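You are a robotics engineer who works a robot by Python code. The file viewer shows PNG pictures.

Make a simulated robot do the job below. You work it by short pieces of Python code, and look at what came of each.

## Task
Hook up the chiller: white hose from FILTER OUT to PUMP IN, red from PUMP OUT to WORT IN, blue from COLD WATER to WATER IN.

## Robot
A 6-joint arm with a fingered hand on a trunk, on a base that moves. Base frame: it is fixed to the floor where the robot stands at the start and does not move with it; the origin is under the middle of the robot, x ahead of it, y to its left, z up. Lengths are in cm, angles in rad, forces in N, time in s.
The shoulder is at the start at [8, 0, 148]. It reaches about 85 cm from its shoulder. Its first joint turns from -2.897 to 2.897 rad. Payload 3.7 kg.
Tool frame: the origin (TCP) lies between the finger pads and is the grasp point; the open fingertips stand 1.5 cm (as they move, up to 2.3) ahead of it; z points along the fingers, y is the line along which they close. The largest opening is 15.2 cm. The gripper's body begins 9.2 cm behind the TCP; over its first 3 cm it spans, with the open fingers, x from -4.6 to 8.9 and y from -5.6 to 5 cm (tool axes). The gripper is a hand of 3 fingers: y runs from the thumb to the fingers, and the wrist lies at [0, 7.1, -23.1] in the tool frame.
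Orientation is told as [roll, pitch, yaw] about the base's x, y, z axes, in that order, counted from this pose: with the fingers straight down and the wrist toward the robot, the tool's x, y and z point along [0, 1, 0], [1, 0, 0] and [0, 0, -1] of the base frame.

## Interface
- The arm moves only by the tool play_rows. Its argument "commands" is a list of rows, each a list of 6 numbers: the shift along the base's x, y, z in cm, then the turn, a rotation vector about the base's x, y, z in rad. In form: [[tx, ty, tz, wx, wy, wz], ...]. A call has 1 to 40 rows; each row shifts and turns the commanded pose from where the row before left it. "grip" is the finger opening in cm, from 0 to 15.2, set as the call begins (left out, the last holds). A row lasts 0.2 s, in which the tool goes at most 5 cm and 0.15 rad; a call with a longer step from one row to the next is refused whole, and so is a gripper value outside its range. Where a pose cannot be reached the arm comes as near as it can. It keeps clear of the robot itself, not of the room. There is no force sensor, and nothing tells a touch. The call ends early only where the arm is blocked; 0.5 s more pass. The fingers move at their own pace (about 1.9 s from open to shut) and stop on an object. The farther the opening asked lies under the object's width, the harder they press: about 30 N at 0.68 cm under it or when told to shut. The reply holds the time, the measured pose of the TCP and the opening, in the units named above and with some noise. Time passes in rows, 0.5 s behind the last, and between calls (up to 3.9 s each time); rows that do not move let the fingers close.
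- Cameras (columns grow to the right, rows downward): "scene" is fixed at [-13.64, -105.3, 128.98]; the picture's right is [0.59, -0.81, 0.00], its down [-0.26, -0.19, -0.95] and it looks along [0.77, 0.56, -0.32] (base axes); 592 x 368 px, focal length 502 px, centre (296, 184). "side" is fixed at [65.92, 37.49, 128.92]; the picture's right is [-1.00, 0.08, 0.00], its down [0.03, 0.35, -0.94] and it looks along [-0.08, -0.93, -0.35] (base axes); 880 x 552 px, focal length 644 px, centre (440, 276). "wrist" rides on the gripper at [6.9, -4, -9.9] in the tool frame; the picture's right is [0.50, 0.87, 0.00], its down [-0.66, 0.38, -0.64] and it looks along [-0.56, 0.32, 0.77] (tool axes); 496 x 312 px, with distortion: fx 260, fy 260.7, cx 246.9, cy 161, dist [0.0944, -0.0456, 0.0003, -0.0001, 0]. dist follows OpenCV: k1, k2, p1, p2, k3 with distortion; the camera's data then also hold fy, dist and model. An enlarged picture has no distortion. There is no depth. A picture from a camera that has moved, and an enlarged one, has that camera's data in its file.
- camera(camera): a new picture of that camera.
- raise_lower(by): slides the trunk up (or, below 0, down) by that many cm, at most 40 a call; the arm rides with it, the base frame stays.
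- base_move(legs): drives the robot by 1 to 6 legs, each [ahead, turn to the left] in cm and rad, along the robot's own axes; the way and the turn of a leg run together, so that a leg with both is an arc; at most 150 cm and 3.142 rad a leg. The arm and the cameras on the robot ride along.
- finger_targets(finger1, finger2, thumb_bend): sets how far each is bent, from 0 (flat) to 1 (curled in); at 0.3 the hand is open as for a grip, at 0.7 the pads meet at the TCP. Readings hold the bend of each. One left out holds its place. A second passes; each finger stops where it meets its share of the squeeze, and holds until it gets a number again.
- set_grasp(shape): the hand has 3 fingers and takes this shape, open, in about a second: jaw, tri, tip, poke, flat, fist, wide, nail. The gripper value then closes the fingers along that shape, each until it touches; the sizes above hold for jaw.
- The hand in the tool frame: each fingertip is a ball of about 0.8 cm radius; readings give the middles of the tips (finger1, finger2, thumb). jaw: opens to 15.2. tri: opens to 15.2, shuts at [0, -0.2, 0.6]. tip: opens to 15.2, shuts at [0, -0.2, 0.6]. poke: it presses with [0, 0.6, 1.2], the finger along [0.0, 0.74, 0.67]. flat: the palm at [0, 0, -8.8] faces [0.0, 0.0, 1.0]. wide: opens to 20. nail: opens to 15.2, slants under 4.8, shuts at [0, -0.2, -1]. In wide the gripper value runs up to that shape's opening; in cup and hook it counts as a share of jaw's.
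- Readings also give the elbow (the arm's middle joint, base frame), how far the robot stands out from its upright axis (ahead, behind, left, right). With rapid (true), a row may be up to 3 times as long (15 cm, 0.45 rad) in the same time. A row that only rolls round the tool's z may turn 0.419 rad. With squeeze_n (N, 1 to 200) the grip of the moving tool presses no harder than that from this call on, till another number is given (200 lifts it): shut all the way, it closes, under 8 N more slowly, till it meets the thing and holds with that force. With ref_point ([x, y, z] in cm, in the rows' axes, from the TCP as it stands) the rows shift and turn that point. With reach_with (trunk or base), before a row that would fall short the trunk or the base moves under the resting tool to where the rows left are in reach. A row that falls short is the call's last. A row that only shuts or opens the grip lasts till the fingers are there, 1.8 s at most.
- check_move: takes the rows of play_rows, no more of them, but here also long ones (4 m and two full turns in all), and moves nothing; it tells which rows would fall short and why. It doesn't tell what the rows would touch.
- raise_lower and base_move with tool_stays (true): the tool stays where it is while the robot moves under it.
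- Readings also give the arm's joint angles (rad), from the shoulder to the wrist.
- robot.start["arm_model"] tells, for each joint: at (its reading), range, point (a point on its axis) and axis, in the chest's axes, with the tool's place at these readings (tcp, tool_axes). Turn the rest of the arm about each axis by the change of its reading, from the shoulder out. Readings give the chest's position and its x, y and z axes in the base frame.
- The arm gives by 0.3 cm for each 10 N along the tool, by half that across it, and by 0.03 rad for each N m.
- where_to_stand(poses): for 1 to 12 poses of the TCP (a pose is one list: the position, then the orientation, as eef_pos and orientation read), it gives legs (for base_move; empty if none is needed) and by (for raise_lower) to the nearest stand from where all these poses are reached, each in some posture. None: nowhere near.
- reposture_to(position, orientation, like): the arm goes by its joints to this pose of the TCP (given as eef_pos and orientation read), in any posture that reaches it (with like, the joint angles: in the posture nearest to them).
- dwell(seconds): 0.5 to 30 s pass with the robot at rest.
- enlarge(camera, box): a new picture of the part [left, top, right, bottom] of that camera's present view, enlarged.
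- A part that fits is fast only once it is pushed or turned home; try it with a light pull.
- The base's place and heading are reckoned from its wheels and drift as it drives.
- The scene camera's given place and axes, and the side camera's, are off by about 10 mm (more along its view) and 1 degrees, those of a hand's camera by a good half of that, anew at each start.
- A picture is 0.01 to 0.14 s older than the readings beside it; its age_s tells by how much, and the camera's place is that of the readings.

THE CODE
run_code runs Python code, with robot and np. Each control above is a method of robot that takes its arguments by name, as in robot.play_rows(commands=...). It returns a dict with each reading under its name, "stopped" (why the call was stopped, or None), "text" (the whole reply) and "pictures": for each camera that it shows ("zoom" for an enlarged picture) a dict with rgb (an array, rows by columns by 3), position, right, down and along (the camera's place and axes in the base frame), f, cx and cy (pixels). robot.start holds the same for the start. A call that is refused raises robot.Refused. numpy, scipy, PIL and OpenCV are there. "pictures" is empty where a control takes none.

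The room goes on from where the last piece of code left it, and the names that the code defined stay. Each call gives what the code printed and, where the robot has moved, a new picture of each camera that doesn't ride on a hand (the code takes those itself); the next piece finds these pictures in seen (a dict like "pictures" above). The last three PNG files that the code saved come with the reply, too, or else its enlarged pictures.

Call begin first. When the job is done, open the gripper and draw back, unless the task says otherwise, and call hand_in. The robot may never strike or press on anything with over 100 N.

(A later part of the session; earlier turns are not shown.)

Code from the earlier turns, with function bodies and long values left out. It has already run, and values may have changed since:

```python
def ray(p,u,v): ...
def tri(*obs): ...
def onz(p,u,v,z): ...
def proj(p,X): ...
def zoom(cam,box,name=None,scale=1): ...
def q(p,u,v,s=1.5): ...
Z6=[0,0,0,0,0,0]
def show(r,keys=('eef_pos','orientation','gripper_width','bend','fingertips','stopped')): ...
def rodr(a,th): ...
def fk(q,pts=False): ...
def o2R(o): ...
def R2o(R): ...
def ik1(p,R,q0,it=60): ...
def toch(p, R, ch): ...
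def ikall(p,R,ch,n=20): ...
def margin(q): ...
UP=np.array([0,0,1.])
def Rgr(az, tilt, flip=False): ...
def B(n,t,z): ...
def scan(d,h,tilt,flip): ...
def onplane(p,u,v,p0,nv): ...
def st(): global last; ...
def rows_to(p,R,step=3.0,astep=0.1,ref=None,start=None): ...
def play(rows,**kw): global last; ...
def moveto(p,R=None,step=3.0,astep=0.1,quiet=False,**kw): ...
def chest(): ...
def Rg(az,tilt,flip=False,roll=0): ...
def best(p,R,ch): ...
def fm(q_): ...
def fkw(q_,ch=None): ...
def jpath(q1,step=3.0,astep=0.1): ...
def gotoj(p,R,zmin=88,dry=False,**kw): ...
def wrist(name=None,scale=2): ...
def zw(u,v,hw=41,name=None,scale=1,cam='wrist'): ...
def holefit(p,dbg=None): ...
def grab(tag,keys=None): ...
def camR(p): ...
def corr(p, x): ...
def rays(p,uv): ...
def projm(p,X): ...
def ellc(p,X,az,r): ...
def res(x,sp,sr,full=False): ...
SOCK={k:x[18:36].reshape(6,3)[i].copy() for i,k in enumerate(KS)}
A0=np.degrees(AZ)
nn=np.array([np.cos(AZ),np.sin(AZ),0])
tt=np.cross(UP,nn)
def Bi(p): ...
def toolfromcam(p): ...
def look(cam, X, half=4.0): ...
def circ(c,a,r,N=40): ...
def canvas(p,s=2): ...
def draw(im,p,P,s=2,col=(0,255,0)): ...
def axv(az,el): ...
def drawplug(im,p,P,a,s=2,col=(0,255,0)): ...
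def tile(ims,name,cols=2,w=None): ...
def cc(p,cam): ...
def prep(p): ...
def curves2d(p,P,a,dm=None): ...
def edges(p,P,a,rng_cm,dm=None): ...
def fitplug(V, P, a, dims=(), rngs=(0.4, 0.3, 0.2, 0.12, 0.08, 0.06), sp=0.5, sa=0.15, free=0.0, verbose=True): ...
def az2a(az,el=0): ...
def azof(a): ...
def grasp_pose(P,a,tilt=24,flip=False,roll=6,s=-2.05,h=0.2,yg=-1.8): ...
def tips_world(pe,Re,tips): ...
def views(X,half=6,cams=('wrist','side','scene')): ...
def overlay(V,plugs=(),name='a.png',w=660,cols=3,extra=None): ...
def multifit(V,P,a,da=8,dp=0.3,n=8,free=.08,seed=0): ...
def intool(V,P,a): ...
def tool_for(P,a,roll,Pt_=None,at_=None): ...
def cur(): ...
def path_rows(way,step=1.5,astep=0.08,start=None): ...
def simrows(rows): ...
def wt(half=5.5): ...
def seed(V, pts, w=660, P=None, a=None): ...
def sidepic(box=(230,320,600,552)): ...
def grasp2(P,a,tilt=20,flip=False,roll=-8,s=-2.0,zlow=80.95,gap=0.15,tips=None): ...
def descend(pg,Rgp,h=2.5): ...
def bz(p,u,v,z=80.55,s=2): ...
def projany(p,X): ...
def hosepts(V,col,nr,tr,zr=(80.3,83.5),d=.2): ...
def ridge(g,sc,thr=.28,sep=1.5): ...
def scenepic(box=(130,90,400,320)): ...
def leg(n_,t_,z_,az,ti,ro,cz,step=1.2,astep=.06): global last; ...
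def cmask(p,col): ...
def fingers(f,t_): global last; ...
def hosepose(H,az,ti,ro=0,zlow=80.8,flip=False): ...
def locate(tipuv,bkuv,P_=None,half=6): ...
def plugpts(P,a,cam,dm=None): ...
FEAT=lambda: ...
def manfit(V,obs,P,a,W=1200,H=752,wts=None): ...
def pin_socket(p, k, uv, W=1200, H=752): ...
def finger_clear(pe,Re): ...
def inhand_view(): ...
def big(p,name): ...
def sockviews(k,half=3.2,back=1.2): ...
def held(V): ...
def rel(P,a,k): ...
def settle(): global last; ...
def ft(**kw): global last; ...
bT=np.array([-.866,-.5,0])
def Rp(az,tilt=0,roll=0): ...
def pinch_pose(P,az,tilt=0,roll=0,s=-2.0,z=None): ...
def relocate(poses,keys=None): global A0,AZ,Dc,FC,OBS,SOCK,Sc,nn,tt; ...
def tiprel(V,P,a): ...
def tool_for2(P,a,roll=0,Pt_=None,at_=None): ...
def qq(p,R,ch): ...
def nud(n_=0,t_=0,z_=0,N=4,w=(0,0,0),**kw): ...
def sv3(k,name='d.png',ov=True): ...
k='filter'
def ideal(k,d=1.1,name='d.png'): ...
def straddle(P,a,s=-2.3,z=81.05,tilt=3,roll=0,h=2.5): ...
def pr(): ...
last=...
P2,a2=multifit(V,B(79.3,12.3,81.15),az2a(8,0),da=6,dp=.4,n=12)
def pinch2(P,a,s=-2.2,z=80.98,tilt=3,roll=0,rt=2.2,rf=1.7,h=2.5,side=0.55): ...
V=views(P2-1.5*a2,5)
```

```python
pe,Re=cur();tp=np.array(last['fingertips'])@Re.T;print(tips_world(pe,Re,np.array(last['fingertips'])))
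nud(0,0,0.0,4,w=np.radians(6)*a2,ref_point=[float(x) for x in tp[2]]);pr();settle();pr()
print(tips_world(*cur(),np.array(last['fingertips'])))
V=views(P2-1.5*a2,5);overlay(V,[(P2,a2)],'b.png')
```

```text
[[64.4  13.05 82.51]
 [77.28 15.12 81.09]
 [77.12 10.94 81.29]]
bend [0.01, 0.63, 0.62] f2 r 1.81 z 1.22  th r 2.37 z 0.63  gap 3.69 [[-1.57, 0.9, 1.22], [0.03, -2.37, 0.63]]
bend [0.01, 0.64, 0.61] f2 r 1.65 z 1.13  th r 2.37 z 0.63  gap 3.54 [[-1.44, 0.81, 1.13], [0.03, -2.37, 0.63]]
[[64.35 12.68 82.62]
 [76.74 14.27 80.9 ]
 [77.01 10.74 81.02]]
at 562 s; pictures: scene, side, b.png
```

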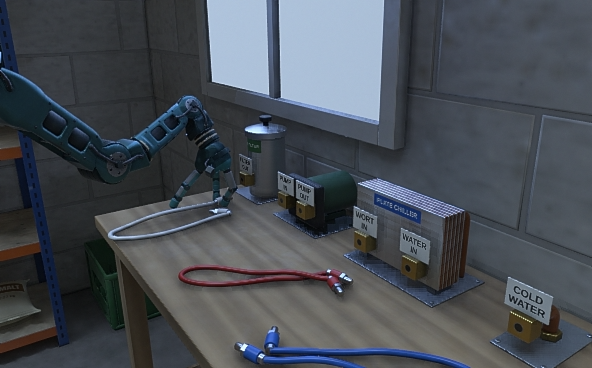

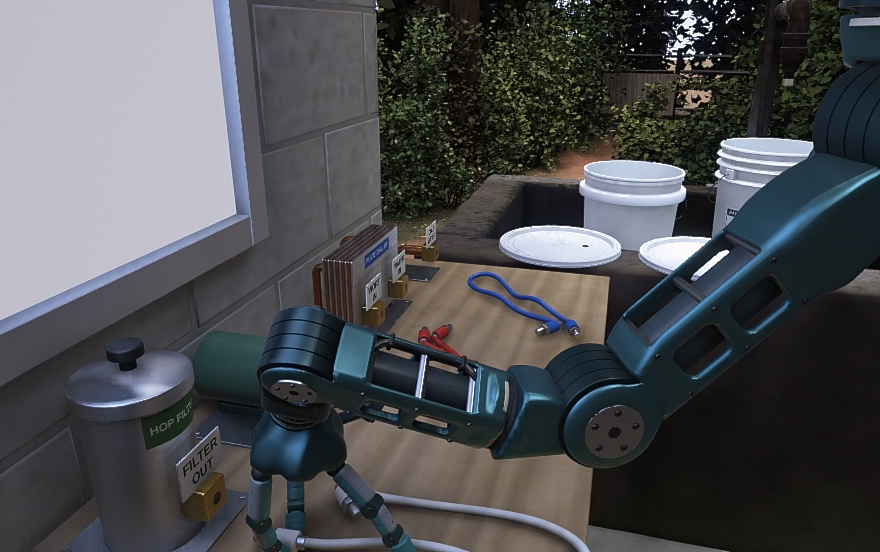

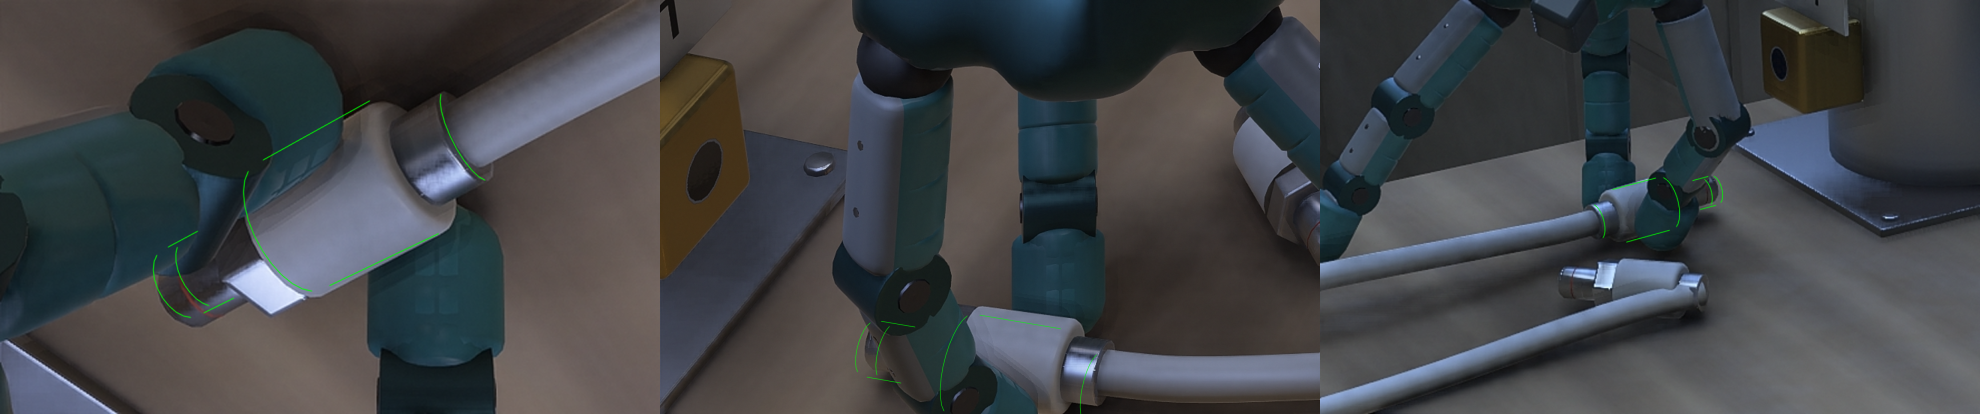

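```python
nud(0,0,1.2,4);pr()
V=views(P2-1.5*a2+1.2*UP,5);overlay(V,[(P2+1.2*UP,a2)],'a.png')
play([Z6]*3,squeeze_n=45);pr();last=robot.dwell(seconds=0.5);pr()
V=views(P2-1.5*a2+1.2*UP,5);overlay(V,[(P2+1.2*UP,a2)],'b.png')
```

```text
bend [0.01, 0.64, 0.59] f2 r 1.35 z 1.15  th r 2.49 z 0.28  gap 3.49 [[-1.16, 0.7, 1.15], [-0.05, -2.49, 0.28]]
bend [0.01, 0.63, 0.62] f2 r 1.54 z 1.39  th r 2.36 z 0.55  gap 3.54 [[-1.31, 0.82, 1.39], [0.0, -2.36, 0.55]]
bend [0.01, 0.63, 0.62] f2 r 1.54 z 1.39  th r 2.36 z 0.55  gap 3.54 [[-1.31, 0.82, 1.39], [0.0, -2.36, 0.55]]
at 565 s; pictures: scene, side, a.png, b.png
```

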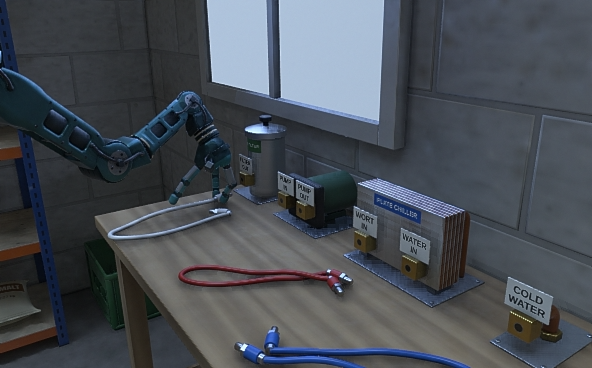

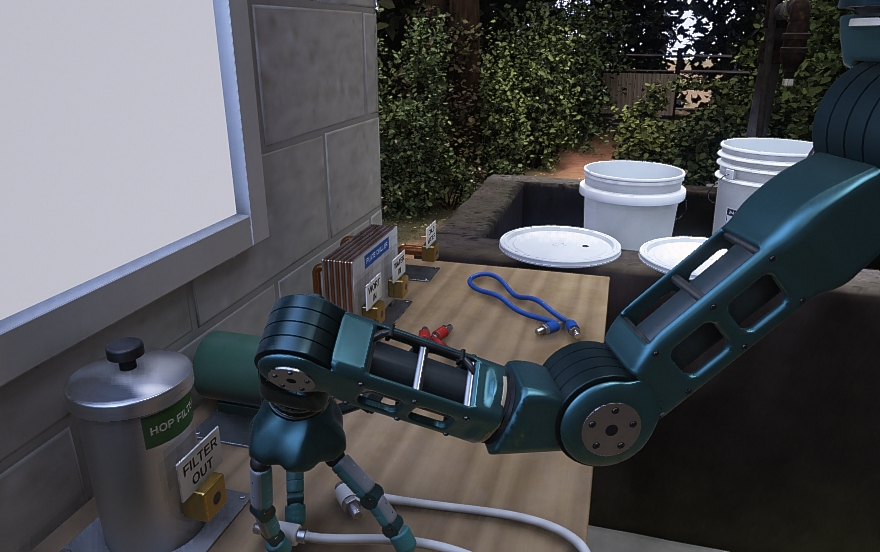

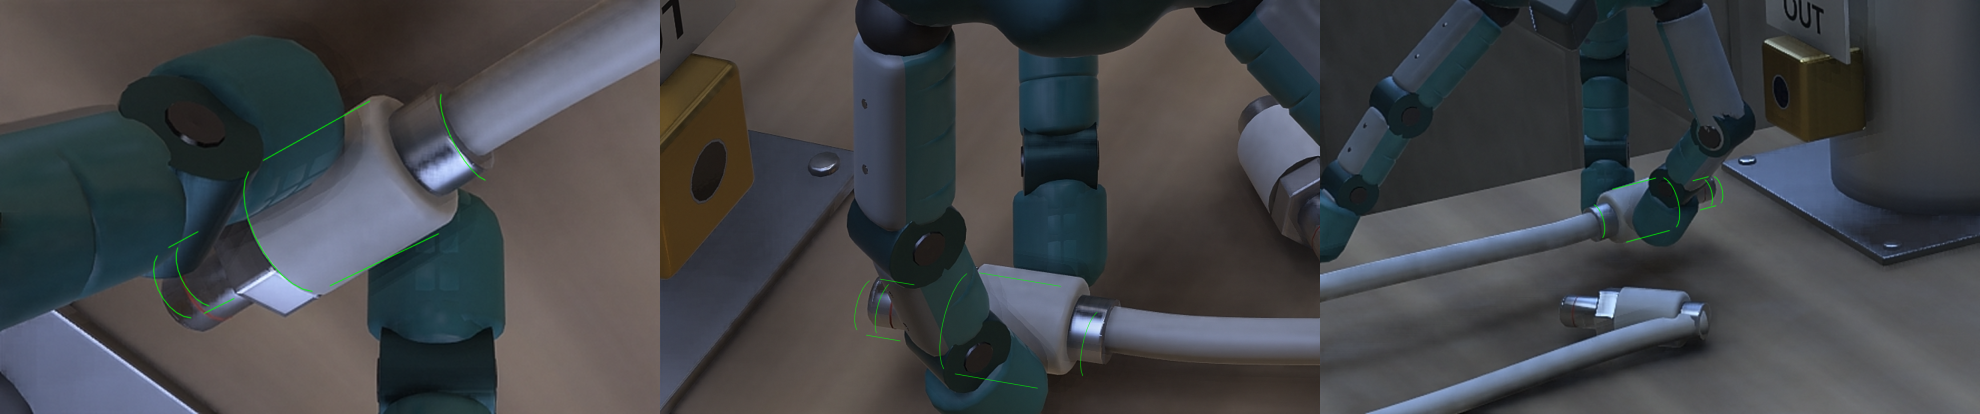

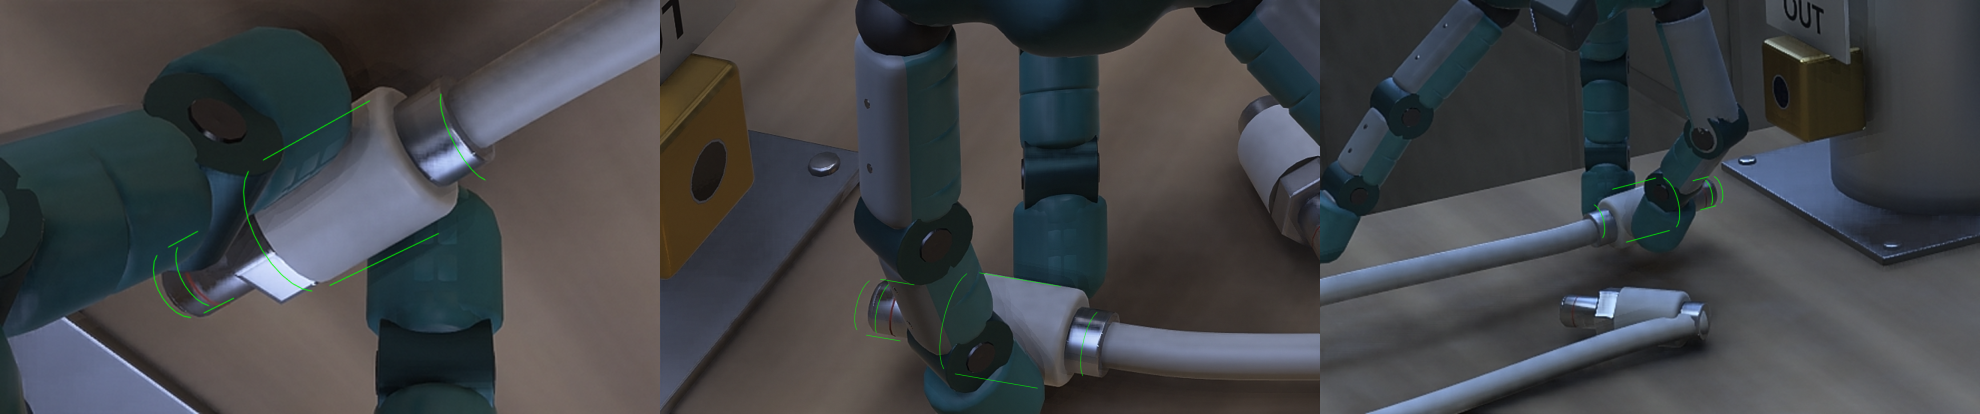

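```python
ft(finger2=0.74);pr();last=robot.dwell(seconds=0.5);pr();last=robot.dwell(seconds=0.5);pr()
V=views(P2-1.5*a2+1.2*UP,5);overlay(V,[(P2+1.2*UP,a2)],'b.png')
```

```text
bend [0.01, 0.64, 0.62] f2 r 1.59 z 1.12  th r 2.39 z 0.67  gap 3.53 [[-1.38, 0.79, 1.12], [0.09, -2.39, 0.67]]
bend [0.01, 0.64, 0.62] f2 r 1.59 z 1.12  th r 2.39 z 0.67  gap 3.53 [[-1.38, 0.79, 1.12], [0.09, -2.39, 0.67]]
bend [0.01, 0.64, 0.62] f2 r 1.59 z 1.12  th r 2.39 z 0.67  gap 3.53 [[-1.38, 0.79, 1.12], [0.09, -2.39, 0.67]]
at 567 s; pictures: scene, side, b.png
```

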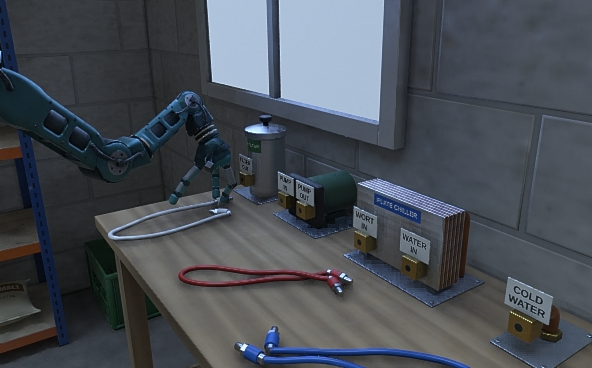

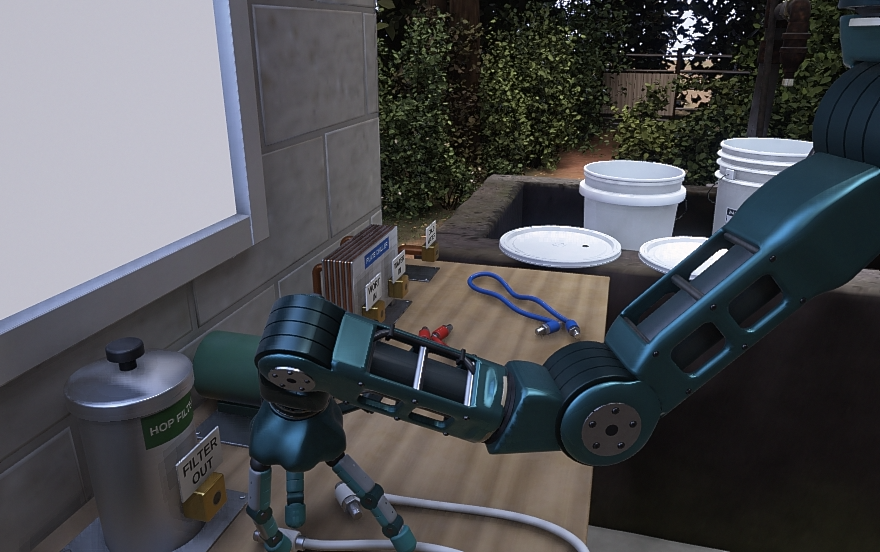

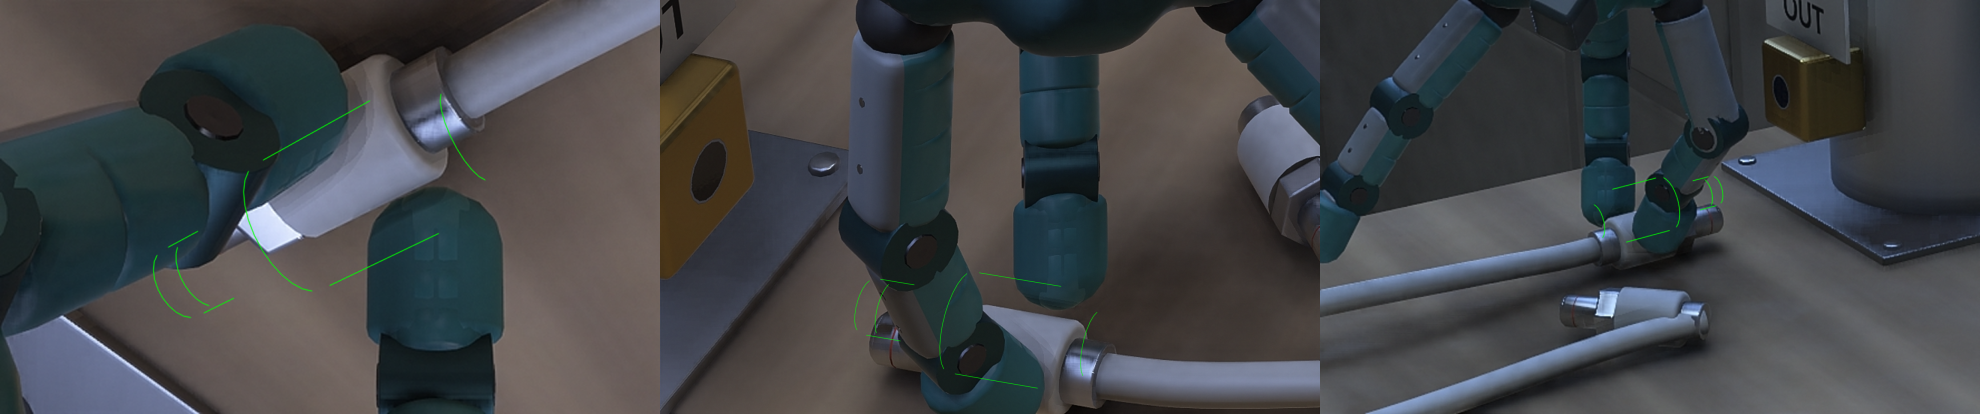

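```python
nud(0,0,3,3);pr()
last=robot.dwell(seconds=1);pr()
ft(finger2=0.70);pr()
ft(finger2=0.565);pr();last=robot.dwell(seconds=0.5);pr()
ft(finger2=0.70);pr();last=robot.dwell(seconds=0.5);pr()
print(last['text'])
```

```text
bend [0.01, 0.64, 0.62] f2 r 1.59 z 1.12  th r 2.39 z 0.67  gap 3.53 [[-1.38, 0.79, 1.12], [0.09, -2.39, 0.67]]
bend [0.01, 0.64, 0.62] f2 r 1.59 z 1.12  th r 2.39 z 0.67  gap 3.53 [[-1.38, 0.79, 1.12], [0.09, -2.39, 0.67]]
bend [0.01, 0.7, 0.62] f2 r 0.84 z 0.64  th r 2.39 z 0.67  gap 2.90 [[-0.75, 0.39, 0.64], [0.09, -2.39, 0.67]]
bend [0.01, 0.56, 0.62] f2 r 3.39 z 0.57  th r 2.39 z 0.67  gap 5.10 [[-2.92, 1.73, 0.57], [0.09, -2.39, 0.67]]
bend [0.01, 0.56, 0.62] f2 r 3.53 z 0.63  th r 2.30 z 0.59  gap 5.09 [[-3.1, 1.7, 0.63], [0.04, -2.3, 0.59]]
bend [0.01, 0.67, 0.62] f2 r 1.18 z 0.78  th r 2.41 z 0.62  gap 3.19 [[-1.02, 0.6, 0.78], [0.01, -2.41, 0.62]]
bend [0.01, 0.7, 0.62] f2 r 0.85 z 0.62  th r 2.41 z 0.62  gap 2.91 [[-0.75, 0.4, 0.62], [0.01, -2.41, 0.62]]
time: 572.7
eef_pos: [75.44, -14.63, 85.91]
orientation: [-0.09, -0.071, 1.73]
gripper_width: 11.45
shape: fingers
bend: [0.01, 0.7, 0.62]
fingertips: [[9.94, 5.67, -1.31], [-0.75, 0.4, 0.62], [0.01, -2.41, 0.62]]
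joint angles: [-0.393, 0.721, 0.0, 1.358, -0.637, -1.845, -1.913]
elbow: [47.95, -10.28, 99.38]
trunk travel left (down, up): [-58.9, 25.1]
robot x, y, heading: [15.11, -8.33, -0.36]
stands out: [63.1, 26.8, 30.4, 30.4]
chest position: [15.5, -8.46, 122.95]
chest axes: [[0.9359, -0.3522, 0.0], [0.3522, 0.9359, -0.0001], [0.0001, 0.0, 1.0]]
at 573 s; pictures: scene, side
```

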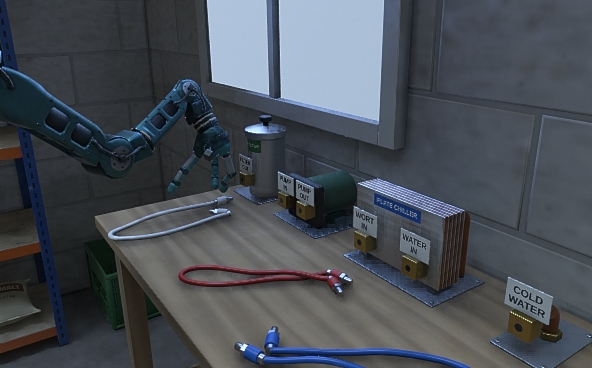

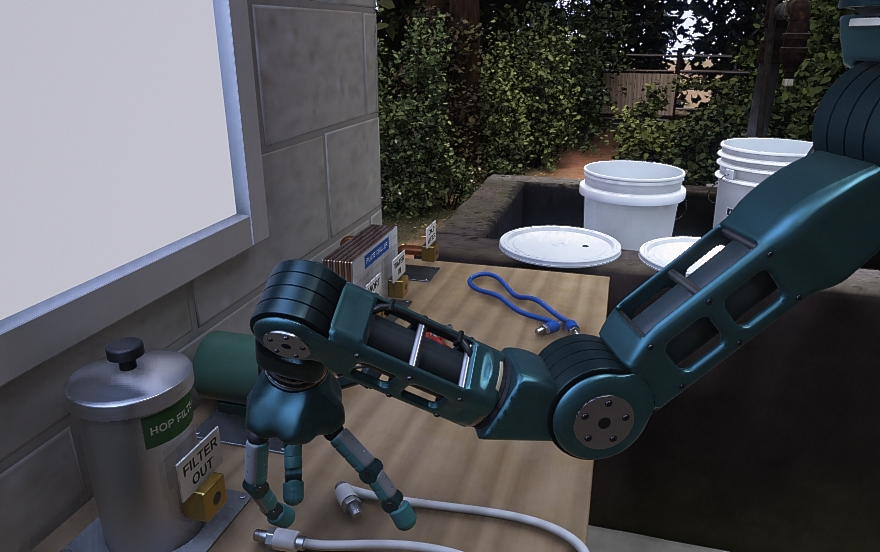

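```python
ft(finger2=0.575);settle();pr()
V=views(B(77.5,12.5,81.1),6)
P2,a2=multifit(V,B(79.0,12.6,81.15),az2a(6,0),da=6,dp=.3,n=10)
overlay(V,[(P2,a2)],'a.png')
pg,Rgp=pinch2(P2,a2,s=-2.3,z=81.12,roll=6,rt=2.35,rf=1.6)
V=views(P2-1.5*a2,5);overlay(V,[(P2,a2)],'b.png')
```

```text
bend [0.01, 0.57, 0.62] f2 r 3.34 z 0.61  th r 2.41 z 0.62  gap 5.01 [[-2.89, 1.68, 0.61], [0.01, -2.41, 0.62]]
score 152.2 P [78.95 12.51 81.19] az 2.4 el 0.7 n [26, 59, 86] off [-0.04, -0.0, -0.01, 0.0, -0.09, -0.02] {}
sim ok: rows 2 min margin 0.17 elbow z 99.0 q [-0.38  0.69  1.34 -0.64 -1.84 -1.85]
dz -6.3 off [-0.04 -0.05  0.09]
[[64.14 13.34 82.56]
 [77.5  15.51 81.6 ]
 [76.69 10.7  81.14]]
at 577 s; pictures: scene, side, a.png, b.png
```

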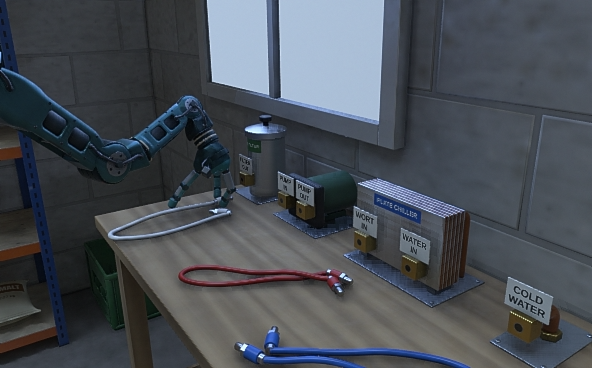

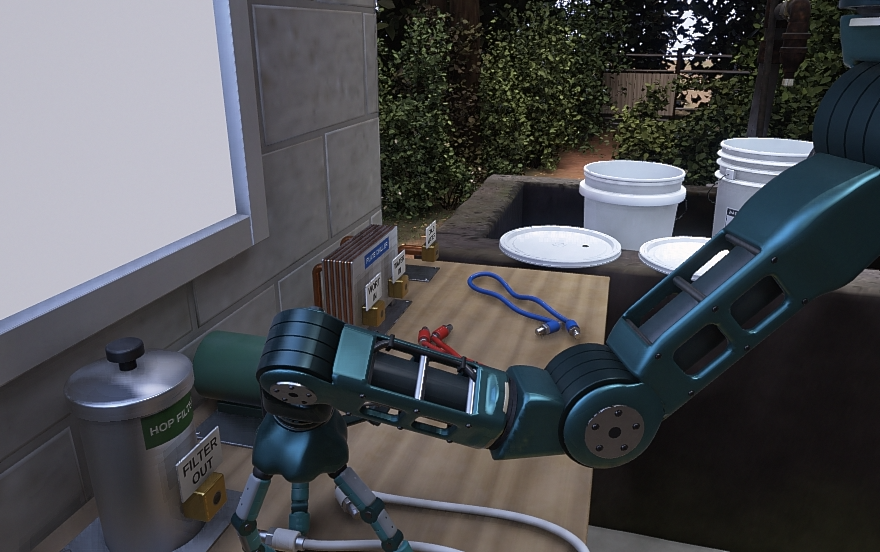

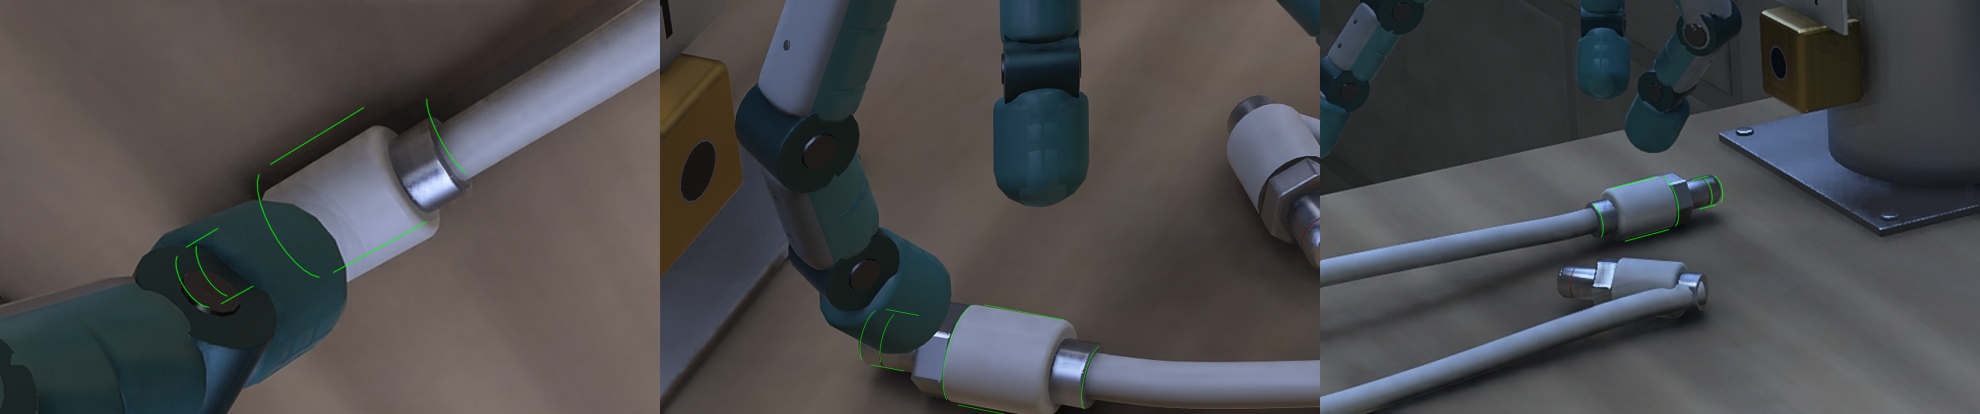

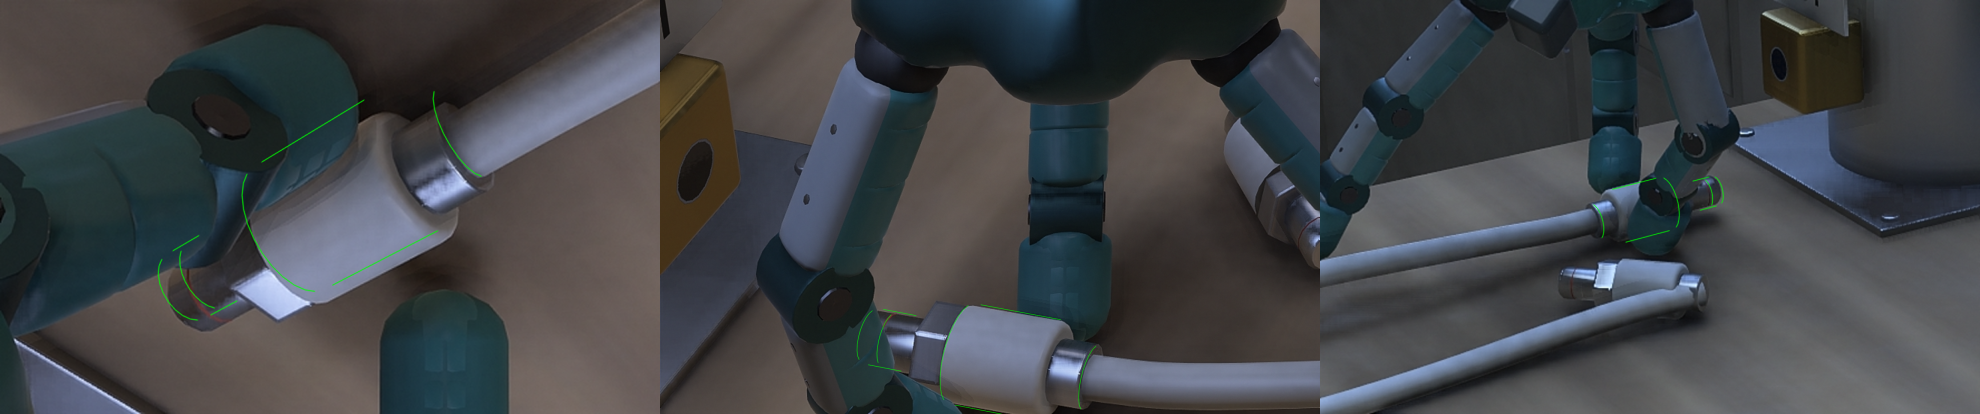

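```python
nud(0,0.05,-0.15,2,squeeze_n=40)
ft(finger2=0.72);pr();settle();pr()
print(tips_world(*cur(),np.array(last['fingertips'])))
V=views(P2-1.5*a2,5);overlay(V,[(P2,a2)],'a.png')
nud(0,0,1.2,4);pr();settle();pr()
V=views(P2-1.5*a2+1.2*UP,5);overlay(V,[(P2+1.2*UP,a2)],'b.png')
```

```text
bend [0.01, 0.69, 0.61] f2 r 1.03 z 0.68  th r 2.53 z 0.59  gap 3.17 [[-0.89, 0.51, 0.68], [-0.01, -2.53, 0.59]]
bend [0.01, 0.67, 0.63] f2 r 1.23 z 0.73  th r 2.47 z 0.70  gap 3.24 [[-1.07, 0.6, 0.73], [-0.02, -2.47, 0.7]]
[[64.31 13.43 82.61]
 [76.53 13.8  81.32]
 [76.92 10.59 81.03]]
bend [0.01, 0.67, 0.63] f2 r 1.23 z 0.73  th r 2.47 z 0.70  gap 3.24 [[-1.07, 0.6, 0.73], [-0.02, -2.47, 0.7]]
bend [0.01, 0.67, 0.63] f2 r 1.23 z 0.73  th r 2.47 z 0.70  gap 3.24 [[-1.07, 0.6, 0.73], [-0.02, -2.47, 0.7]]
at 582 s; pictures: scene, side, a.png, b.png
```

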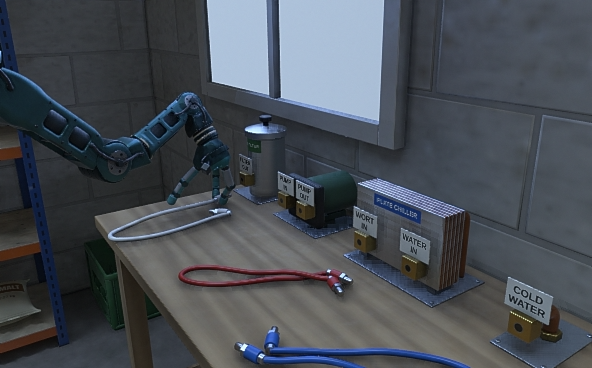

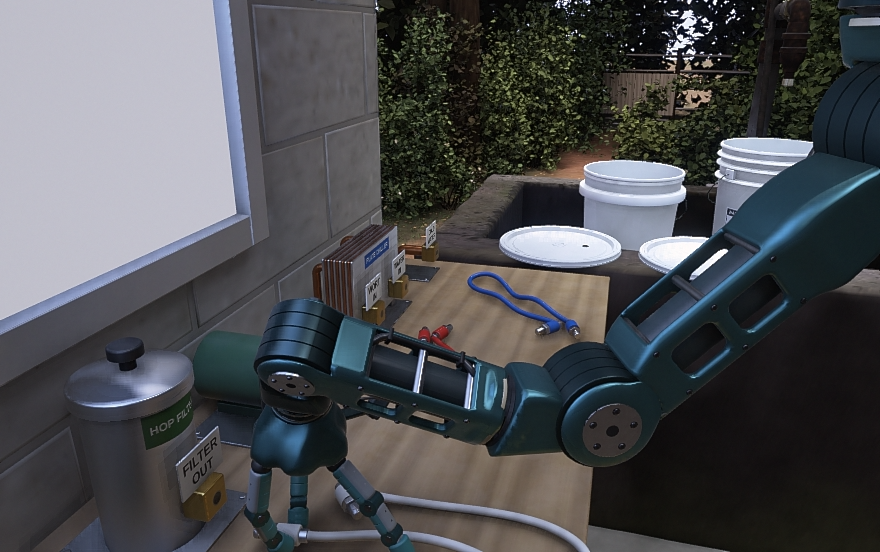

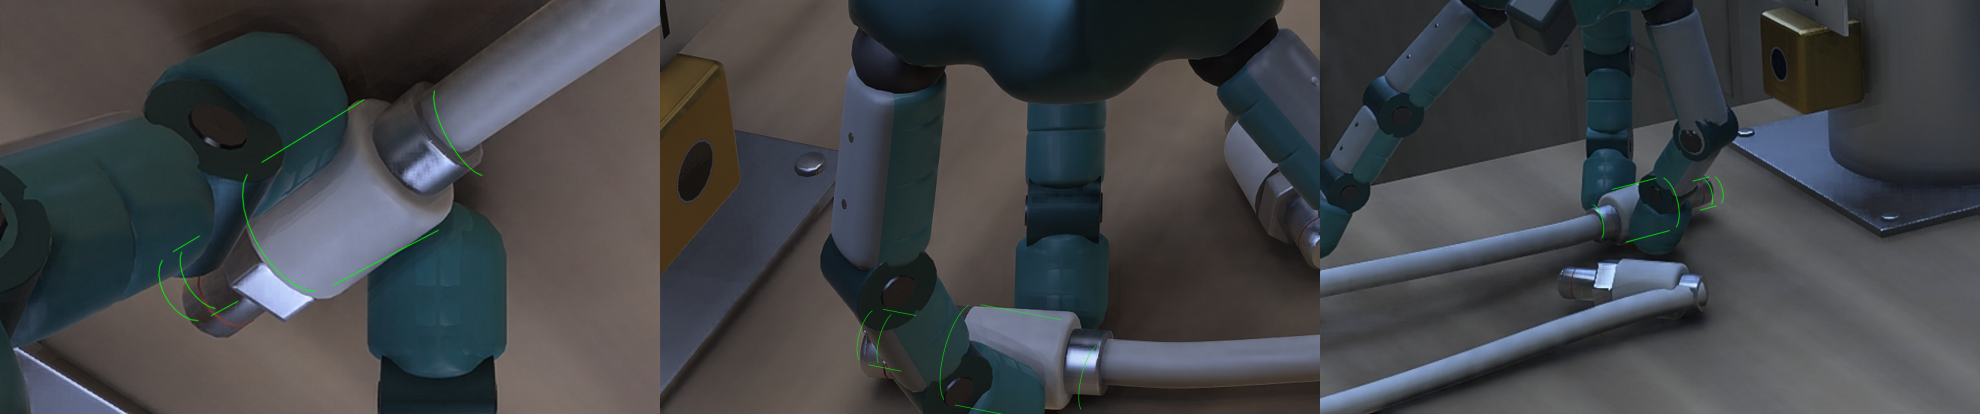

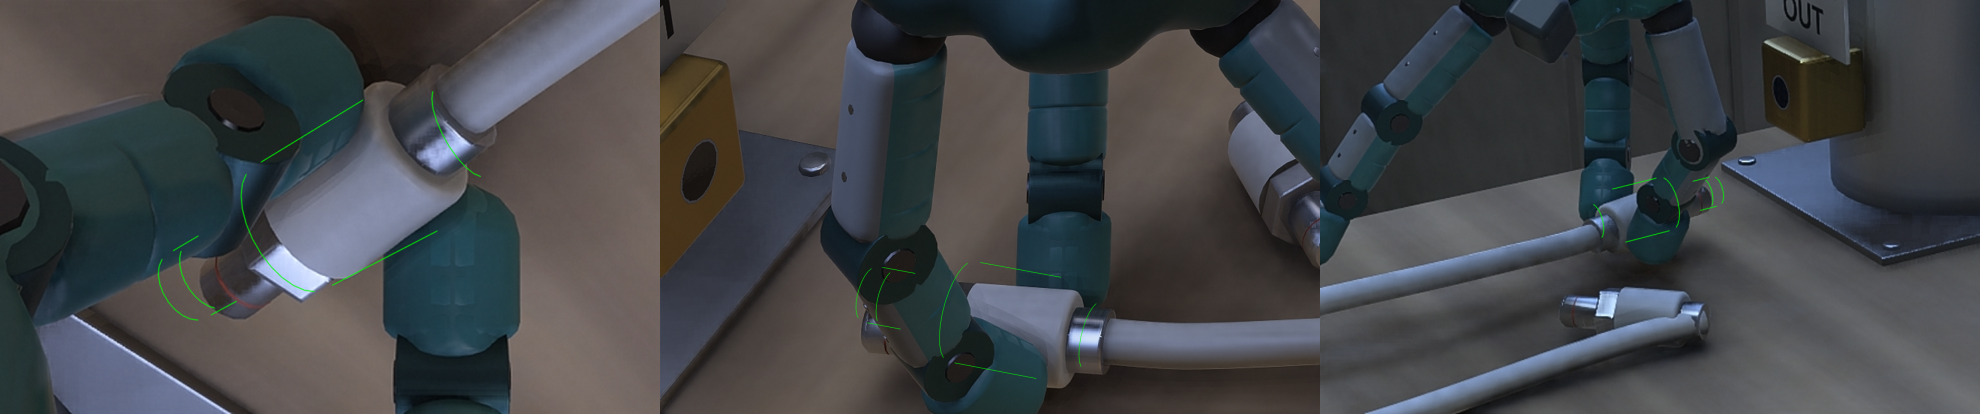

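```python
P3,a3=multifit(V,P2+0.8*UP-.2*nn+.2*tt,az2a(12,0),da=5,dp=.25,n=10);Pt,at=intool(V,P3,a3);tiprel(V,P3,a3)
overlay(V,[(P3,a3)],'a.png')
p,R=tool_for2(SOCK[k]-4.5*nn,nn,10)
rows=path_rows([(p,R)],step=.8,astep=.04)
if simrows(rows+[[*(nn*.5),0,0,0]]*10):
    play(rows);pr()
    pe,Re=cur();V=views(pe+Re@(Pt-1.2*at),4)
    overlay(V,[held(V)],'d.png',extra=[circ(SOCK[k],nn,.73)],w=880,cols=2)
```

```text
score 90.7 P [78.64 12.86 82.07] az 8.4 el -0.3 n [44, 36, 34] off [-0.07, 0.03, 0.05, 0.01, -0.01, 0.04] {}
in tool [-2.67 -1.37  0.8 ] [-0.95, -0.302, 0.075]
  s -14.26 lat 2.78 up 1.34  r 3.08
  s -2.12 lat 1.40 up 0.05  r 1.40
  s -2.19 lat -1.83 up -0.25  r 1.85
sim ok: rows 15 min margin 0.09 elbow z 99.2 q [-0.35  0.94  0.93 -0.57 -1.75 -1.62]
bend [0.01, 0.67, 0.63] f2 r 1.23 z 0.73  th r 2.47 z 0.70  gap 3.24 [[-1.07, 0.6, 0.73], [-0.02, -2.47, 0.7]]
at 583 s; pictures: scene, side, a.png, d.png
```

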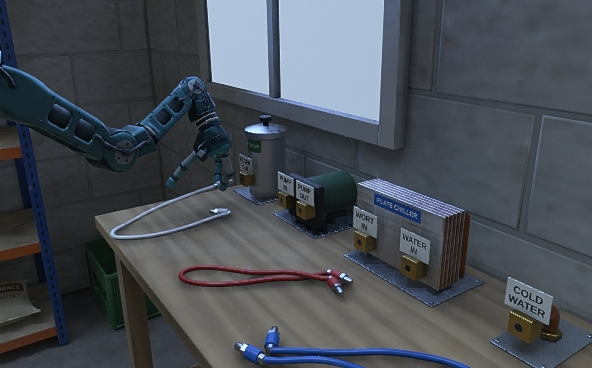

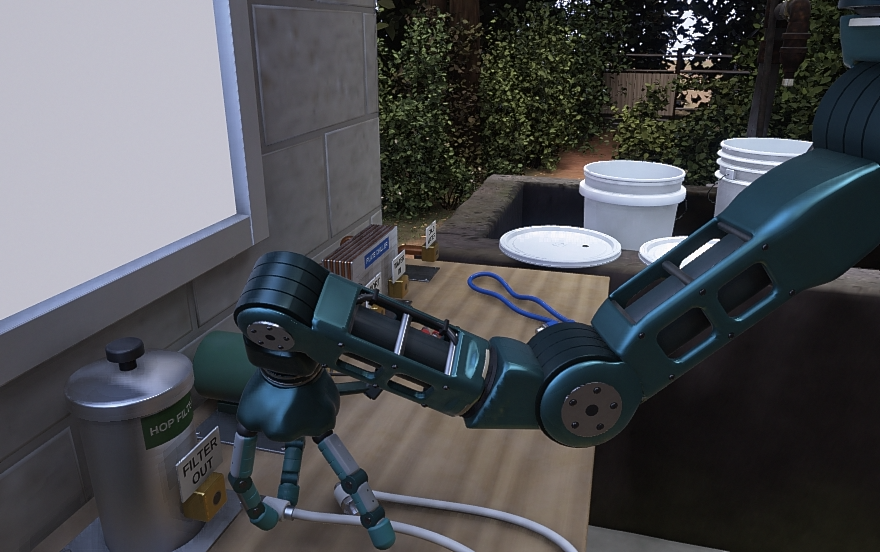

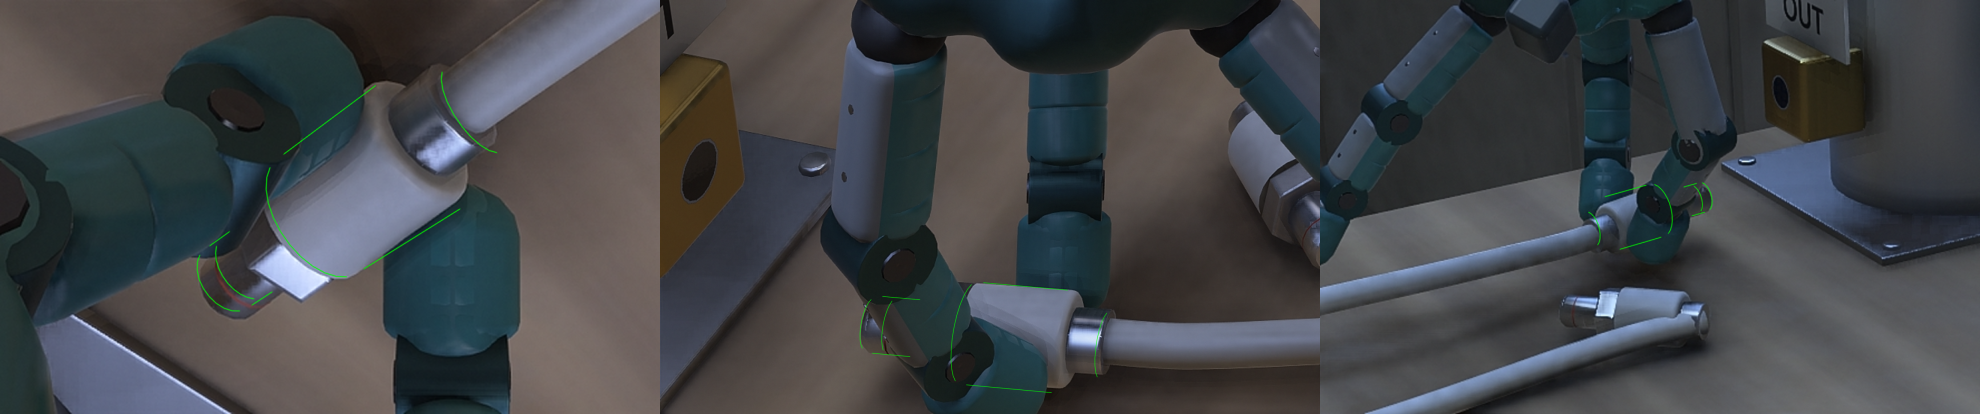

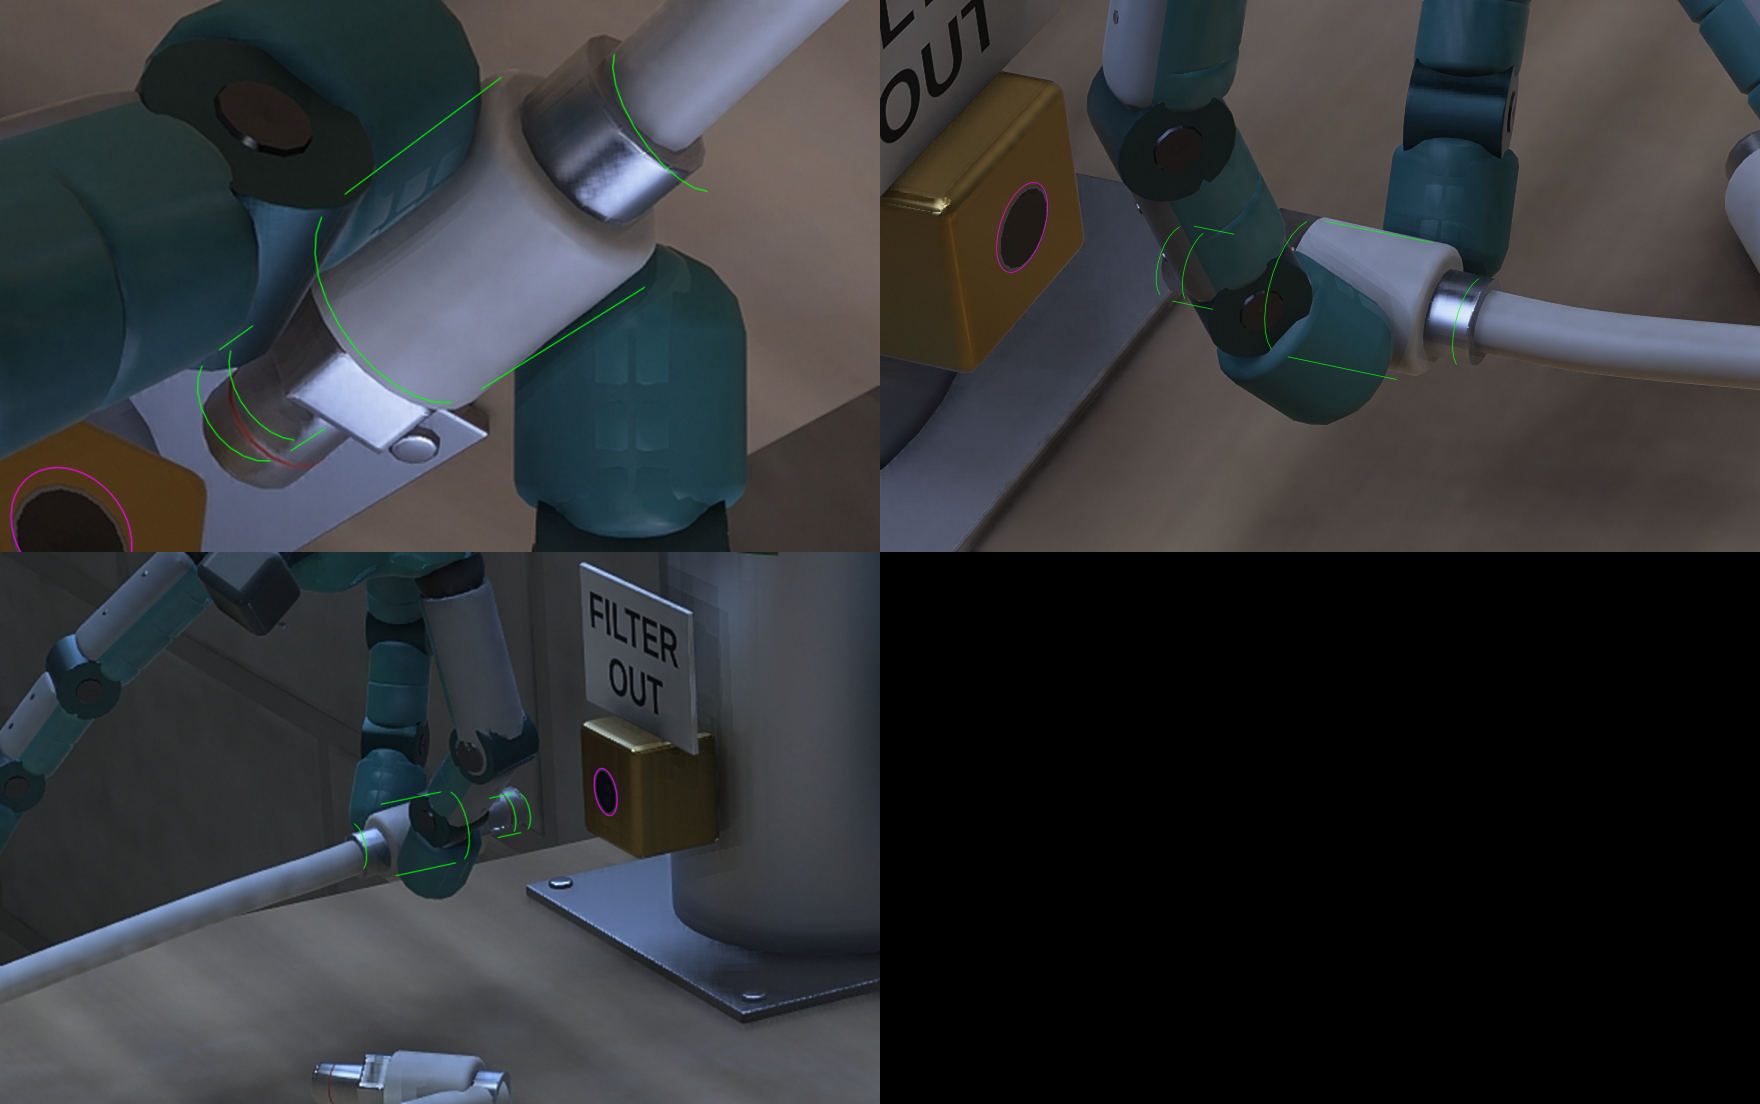

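```python
P3,a3=held(V);P3,a3=multifit(V,P3-.1*nn+.1*UP+.1*tt,az2a(3,4),da=3,dp=.15,n=8);rel(P3,a3,k);Pt,at=intool(V,P3,a3)
p,R=tool_for2(SOCK[k]-2.4*nn,nn,10)
rows=path_rows([(p,R)],step=.6,astep=.03)
if simrows(rows+[[*(nn*.5),0,0,0]]*6):
    play(rows);pr()
    pe,Re=cur();V=[look('wrist',pe+Re@(Pt-0.6*at),4.6),look('side',SOCK[k]-2.5*nn,3),look('scene',SOCK[k]-1.5*nn,3)]
    rel(*held(V),k)
    big(V[0],'a.png');big(V[1],'b.png');big(V[2],'c.png')
```

```text
score 82.8 P [79.51 13.28 85.7 ] az 3.3 el 3.8 n [53, 32, 38] off [-0.01, 0.12, 0.07, 0.04, -0.06, -0.01] {}
nut [-4.44 -0.04  0.03] tip [-2.84  0.05  0.14] az 3.3 el 3.8
in tool [-2.63 -1.37  0.69] [-0.971, -0.239, 0.018]
sim ok: rows 10 min margin 0.09 elbow z 101.6 q [-0.34  1.04  0.73 -0.54 -1.74 -1.55]
bend [0.01, 0.67, 0.63] f2 r 1.23 z 0.73  th r 2.47 z 0.70  gap 3.24 [[-1.07, 0.6, 0.73], [-0.02, -2.47, 0.7]]
nut [-2.42  0.05  0.01] tip [-0.82  0.05  0.  ] az -0.1 el -0.2
at 584 s; pictures: scene, side, a.png, b.png, c.png
```

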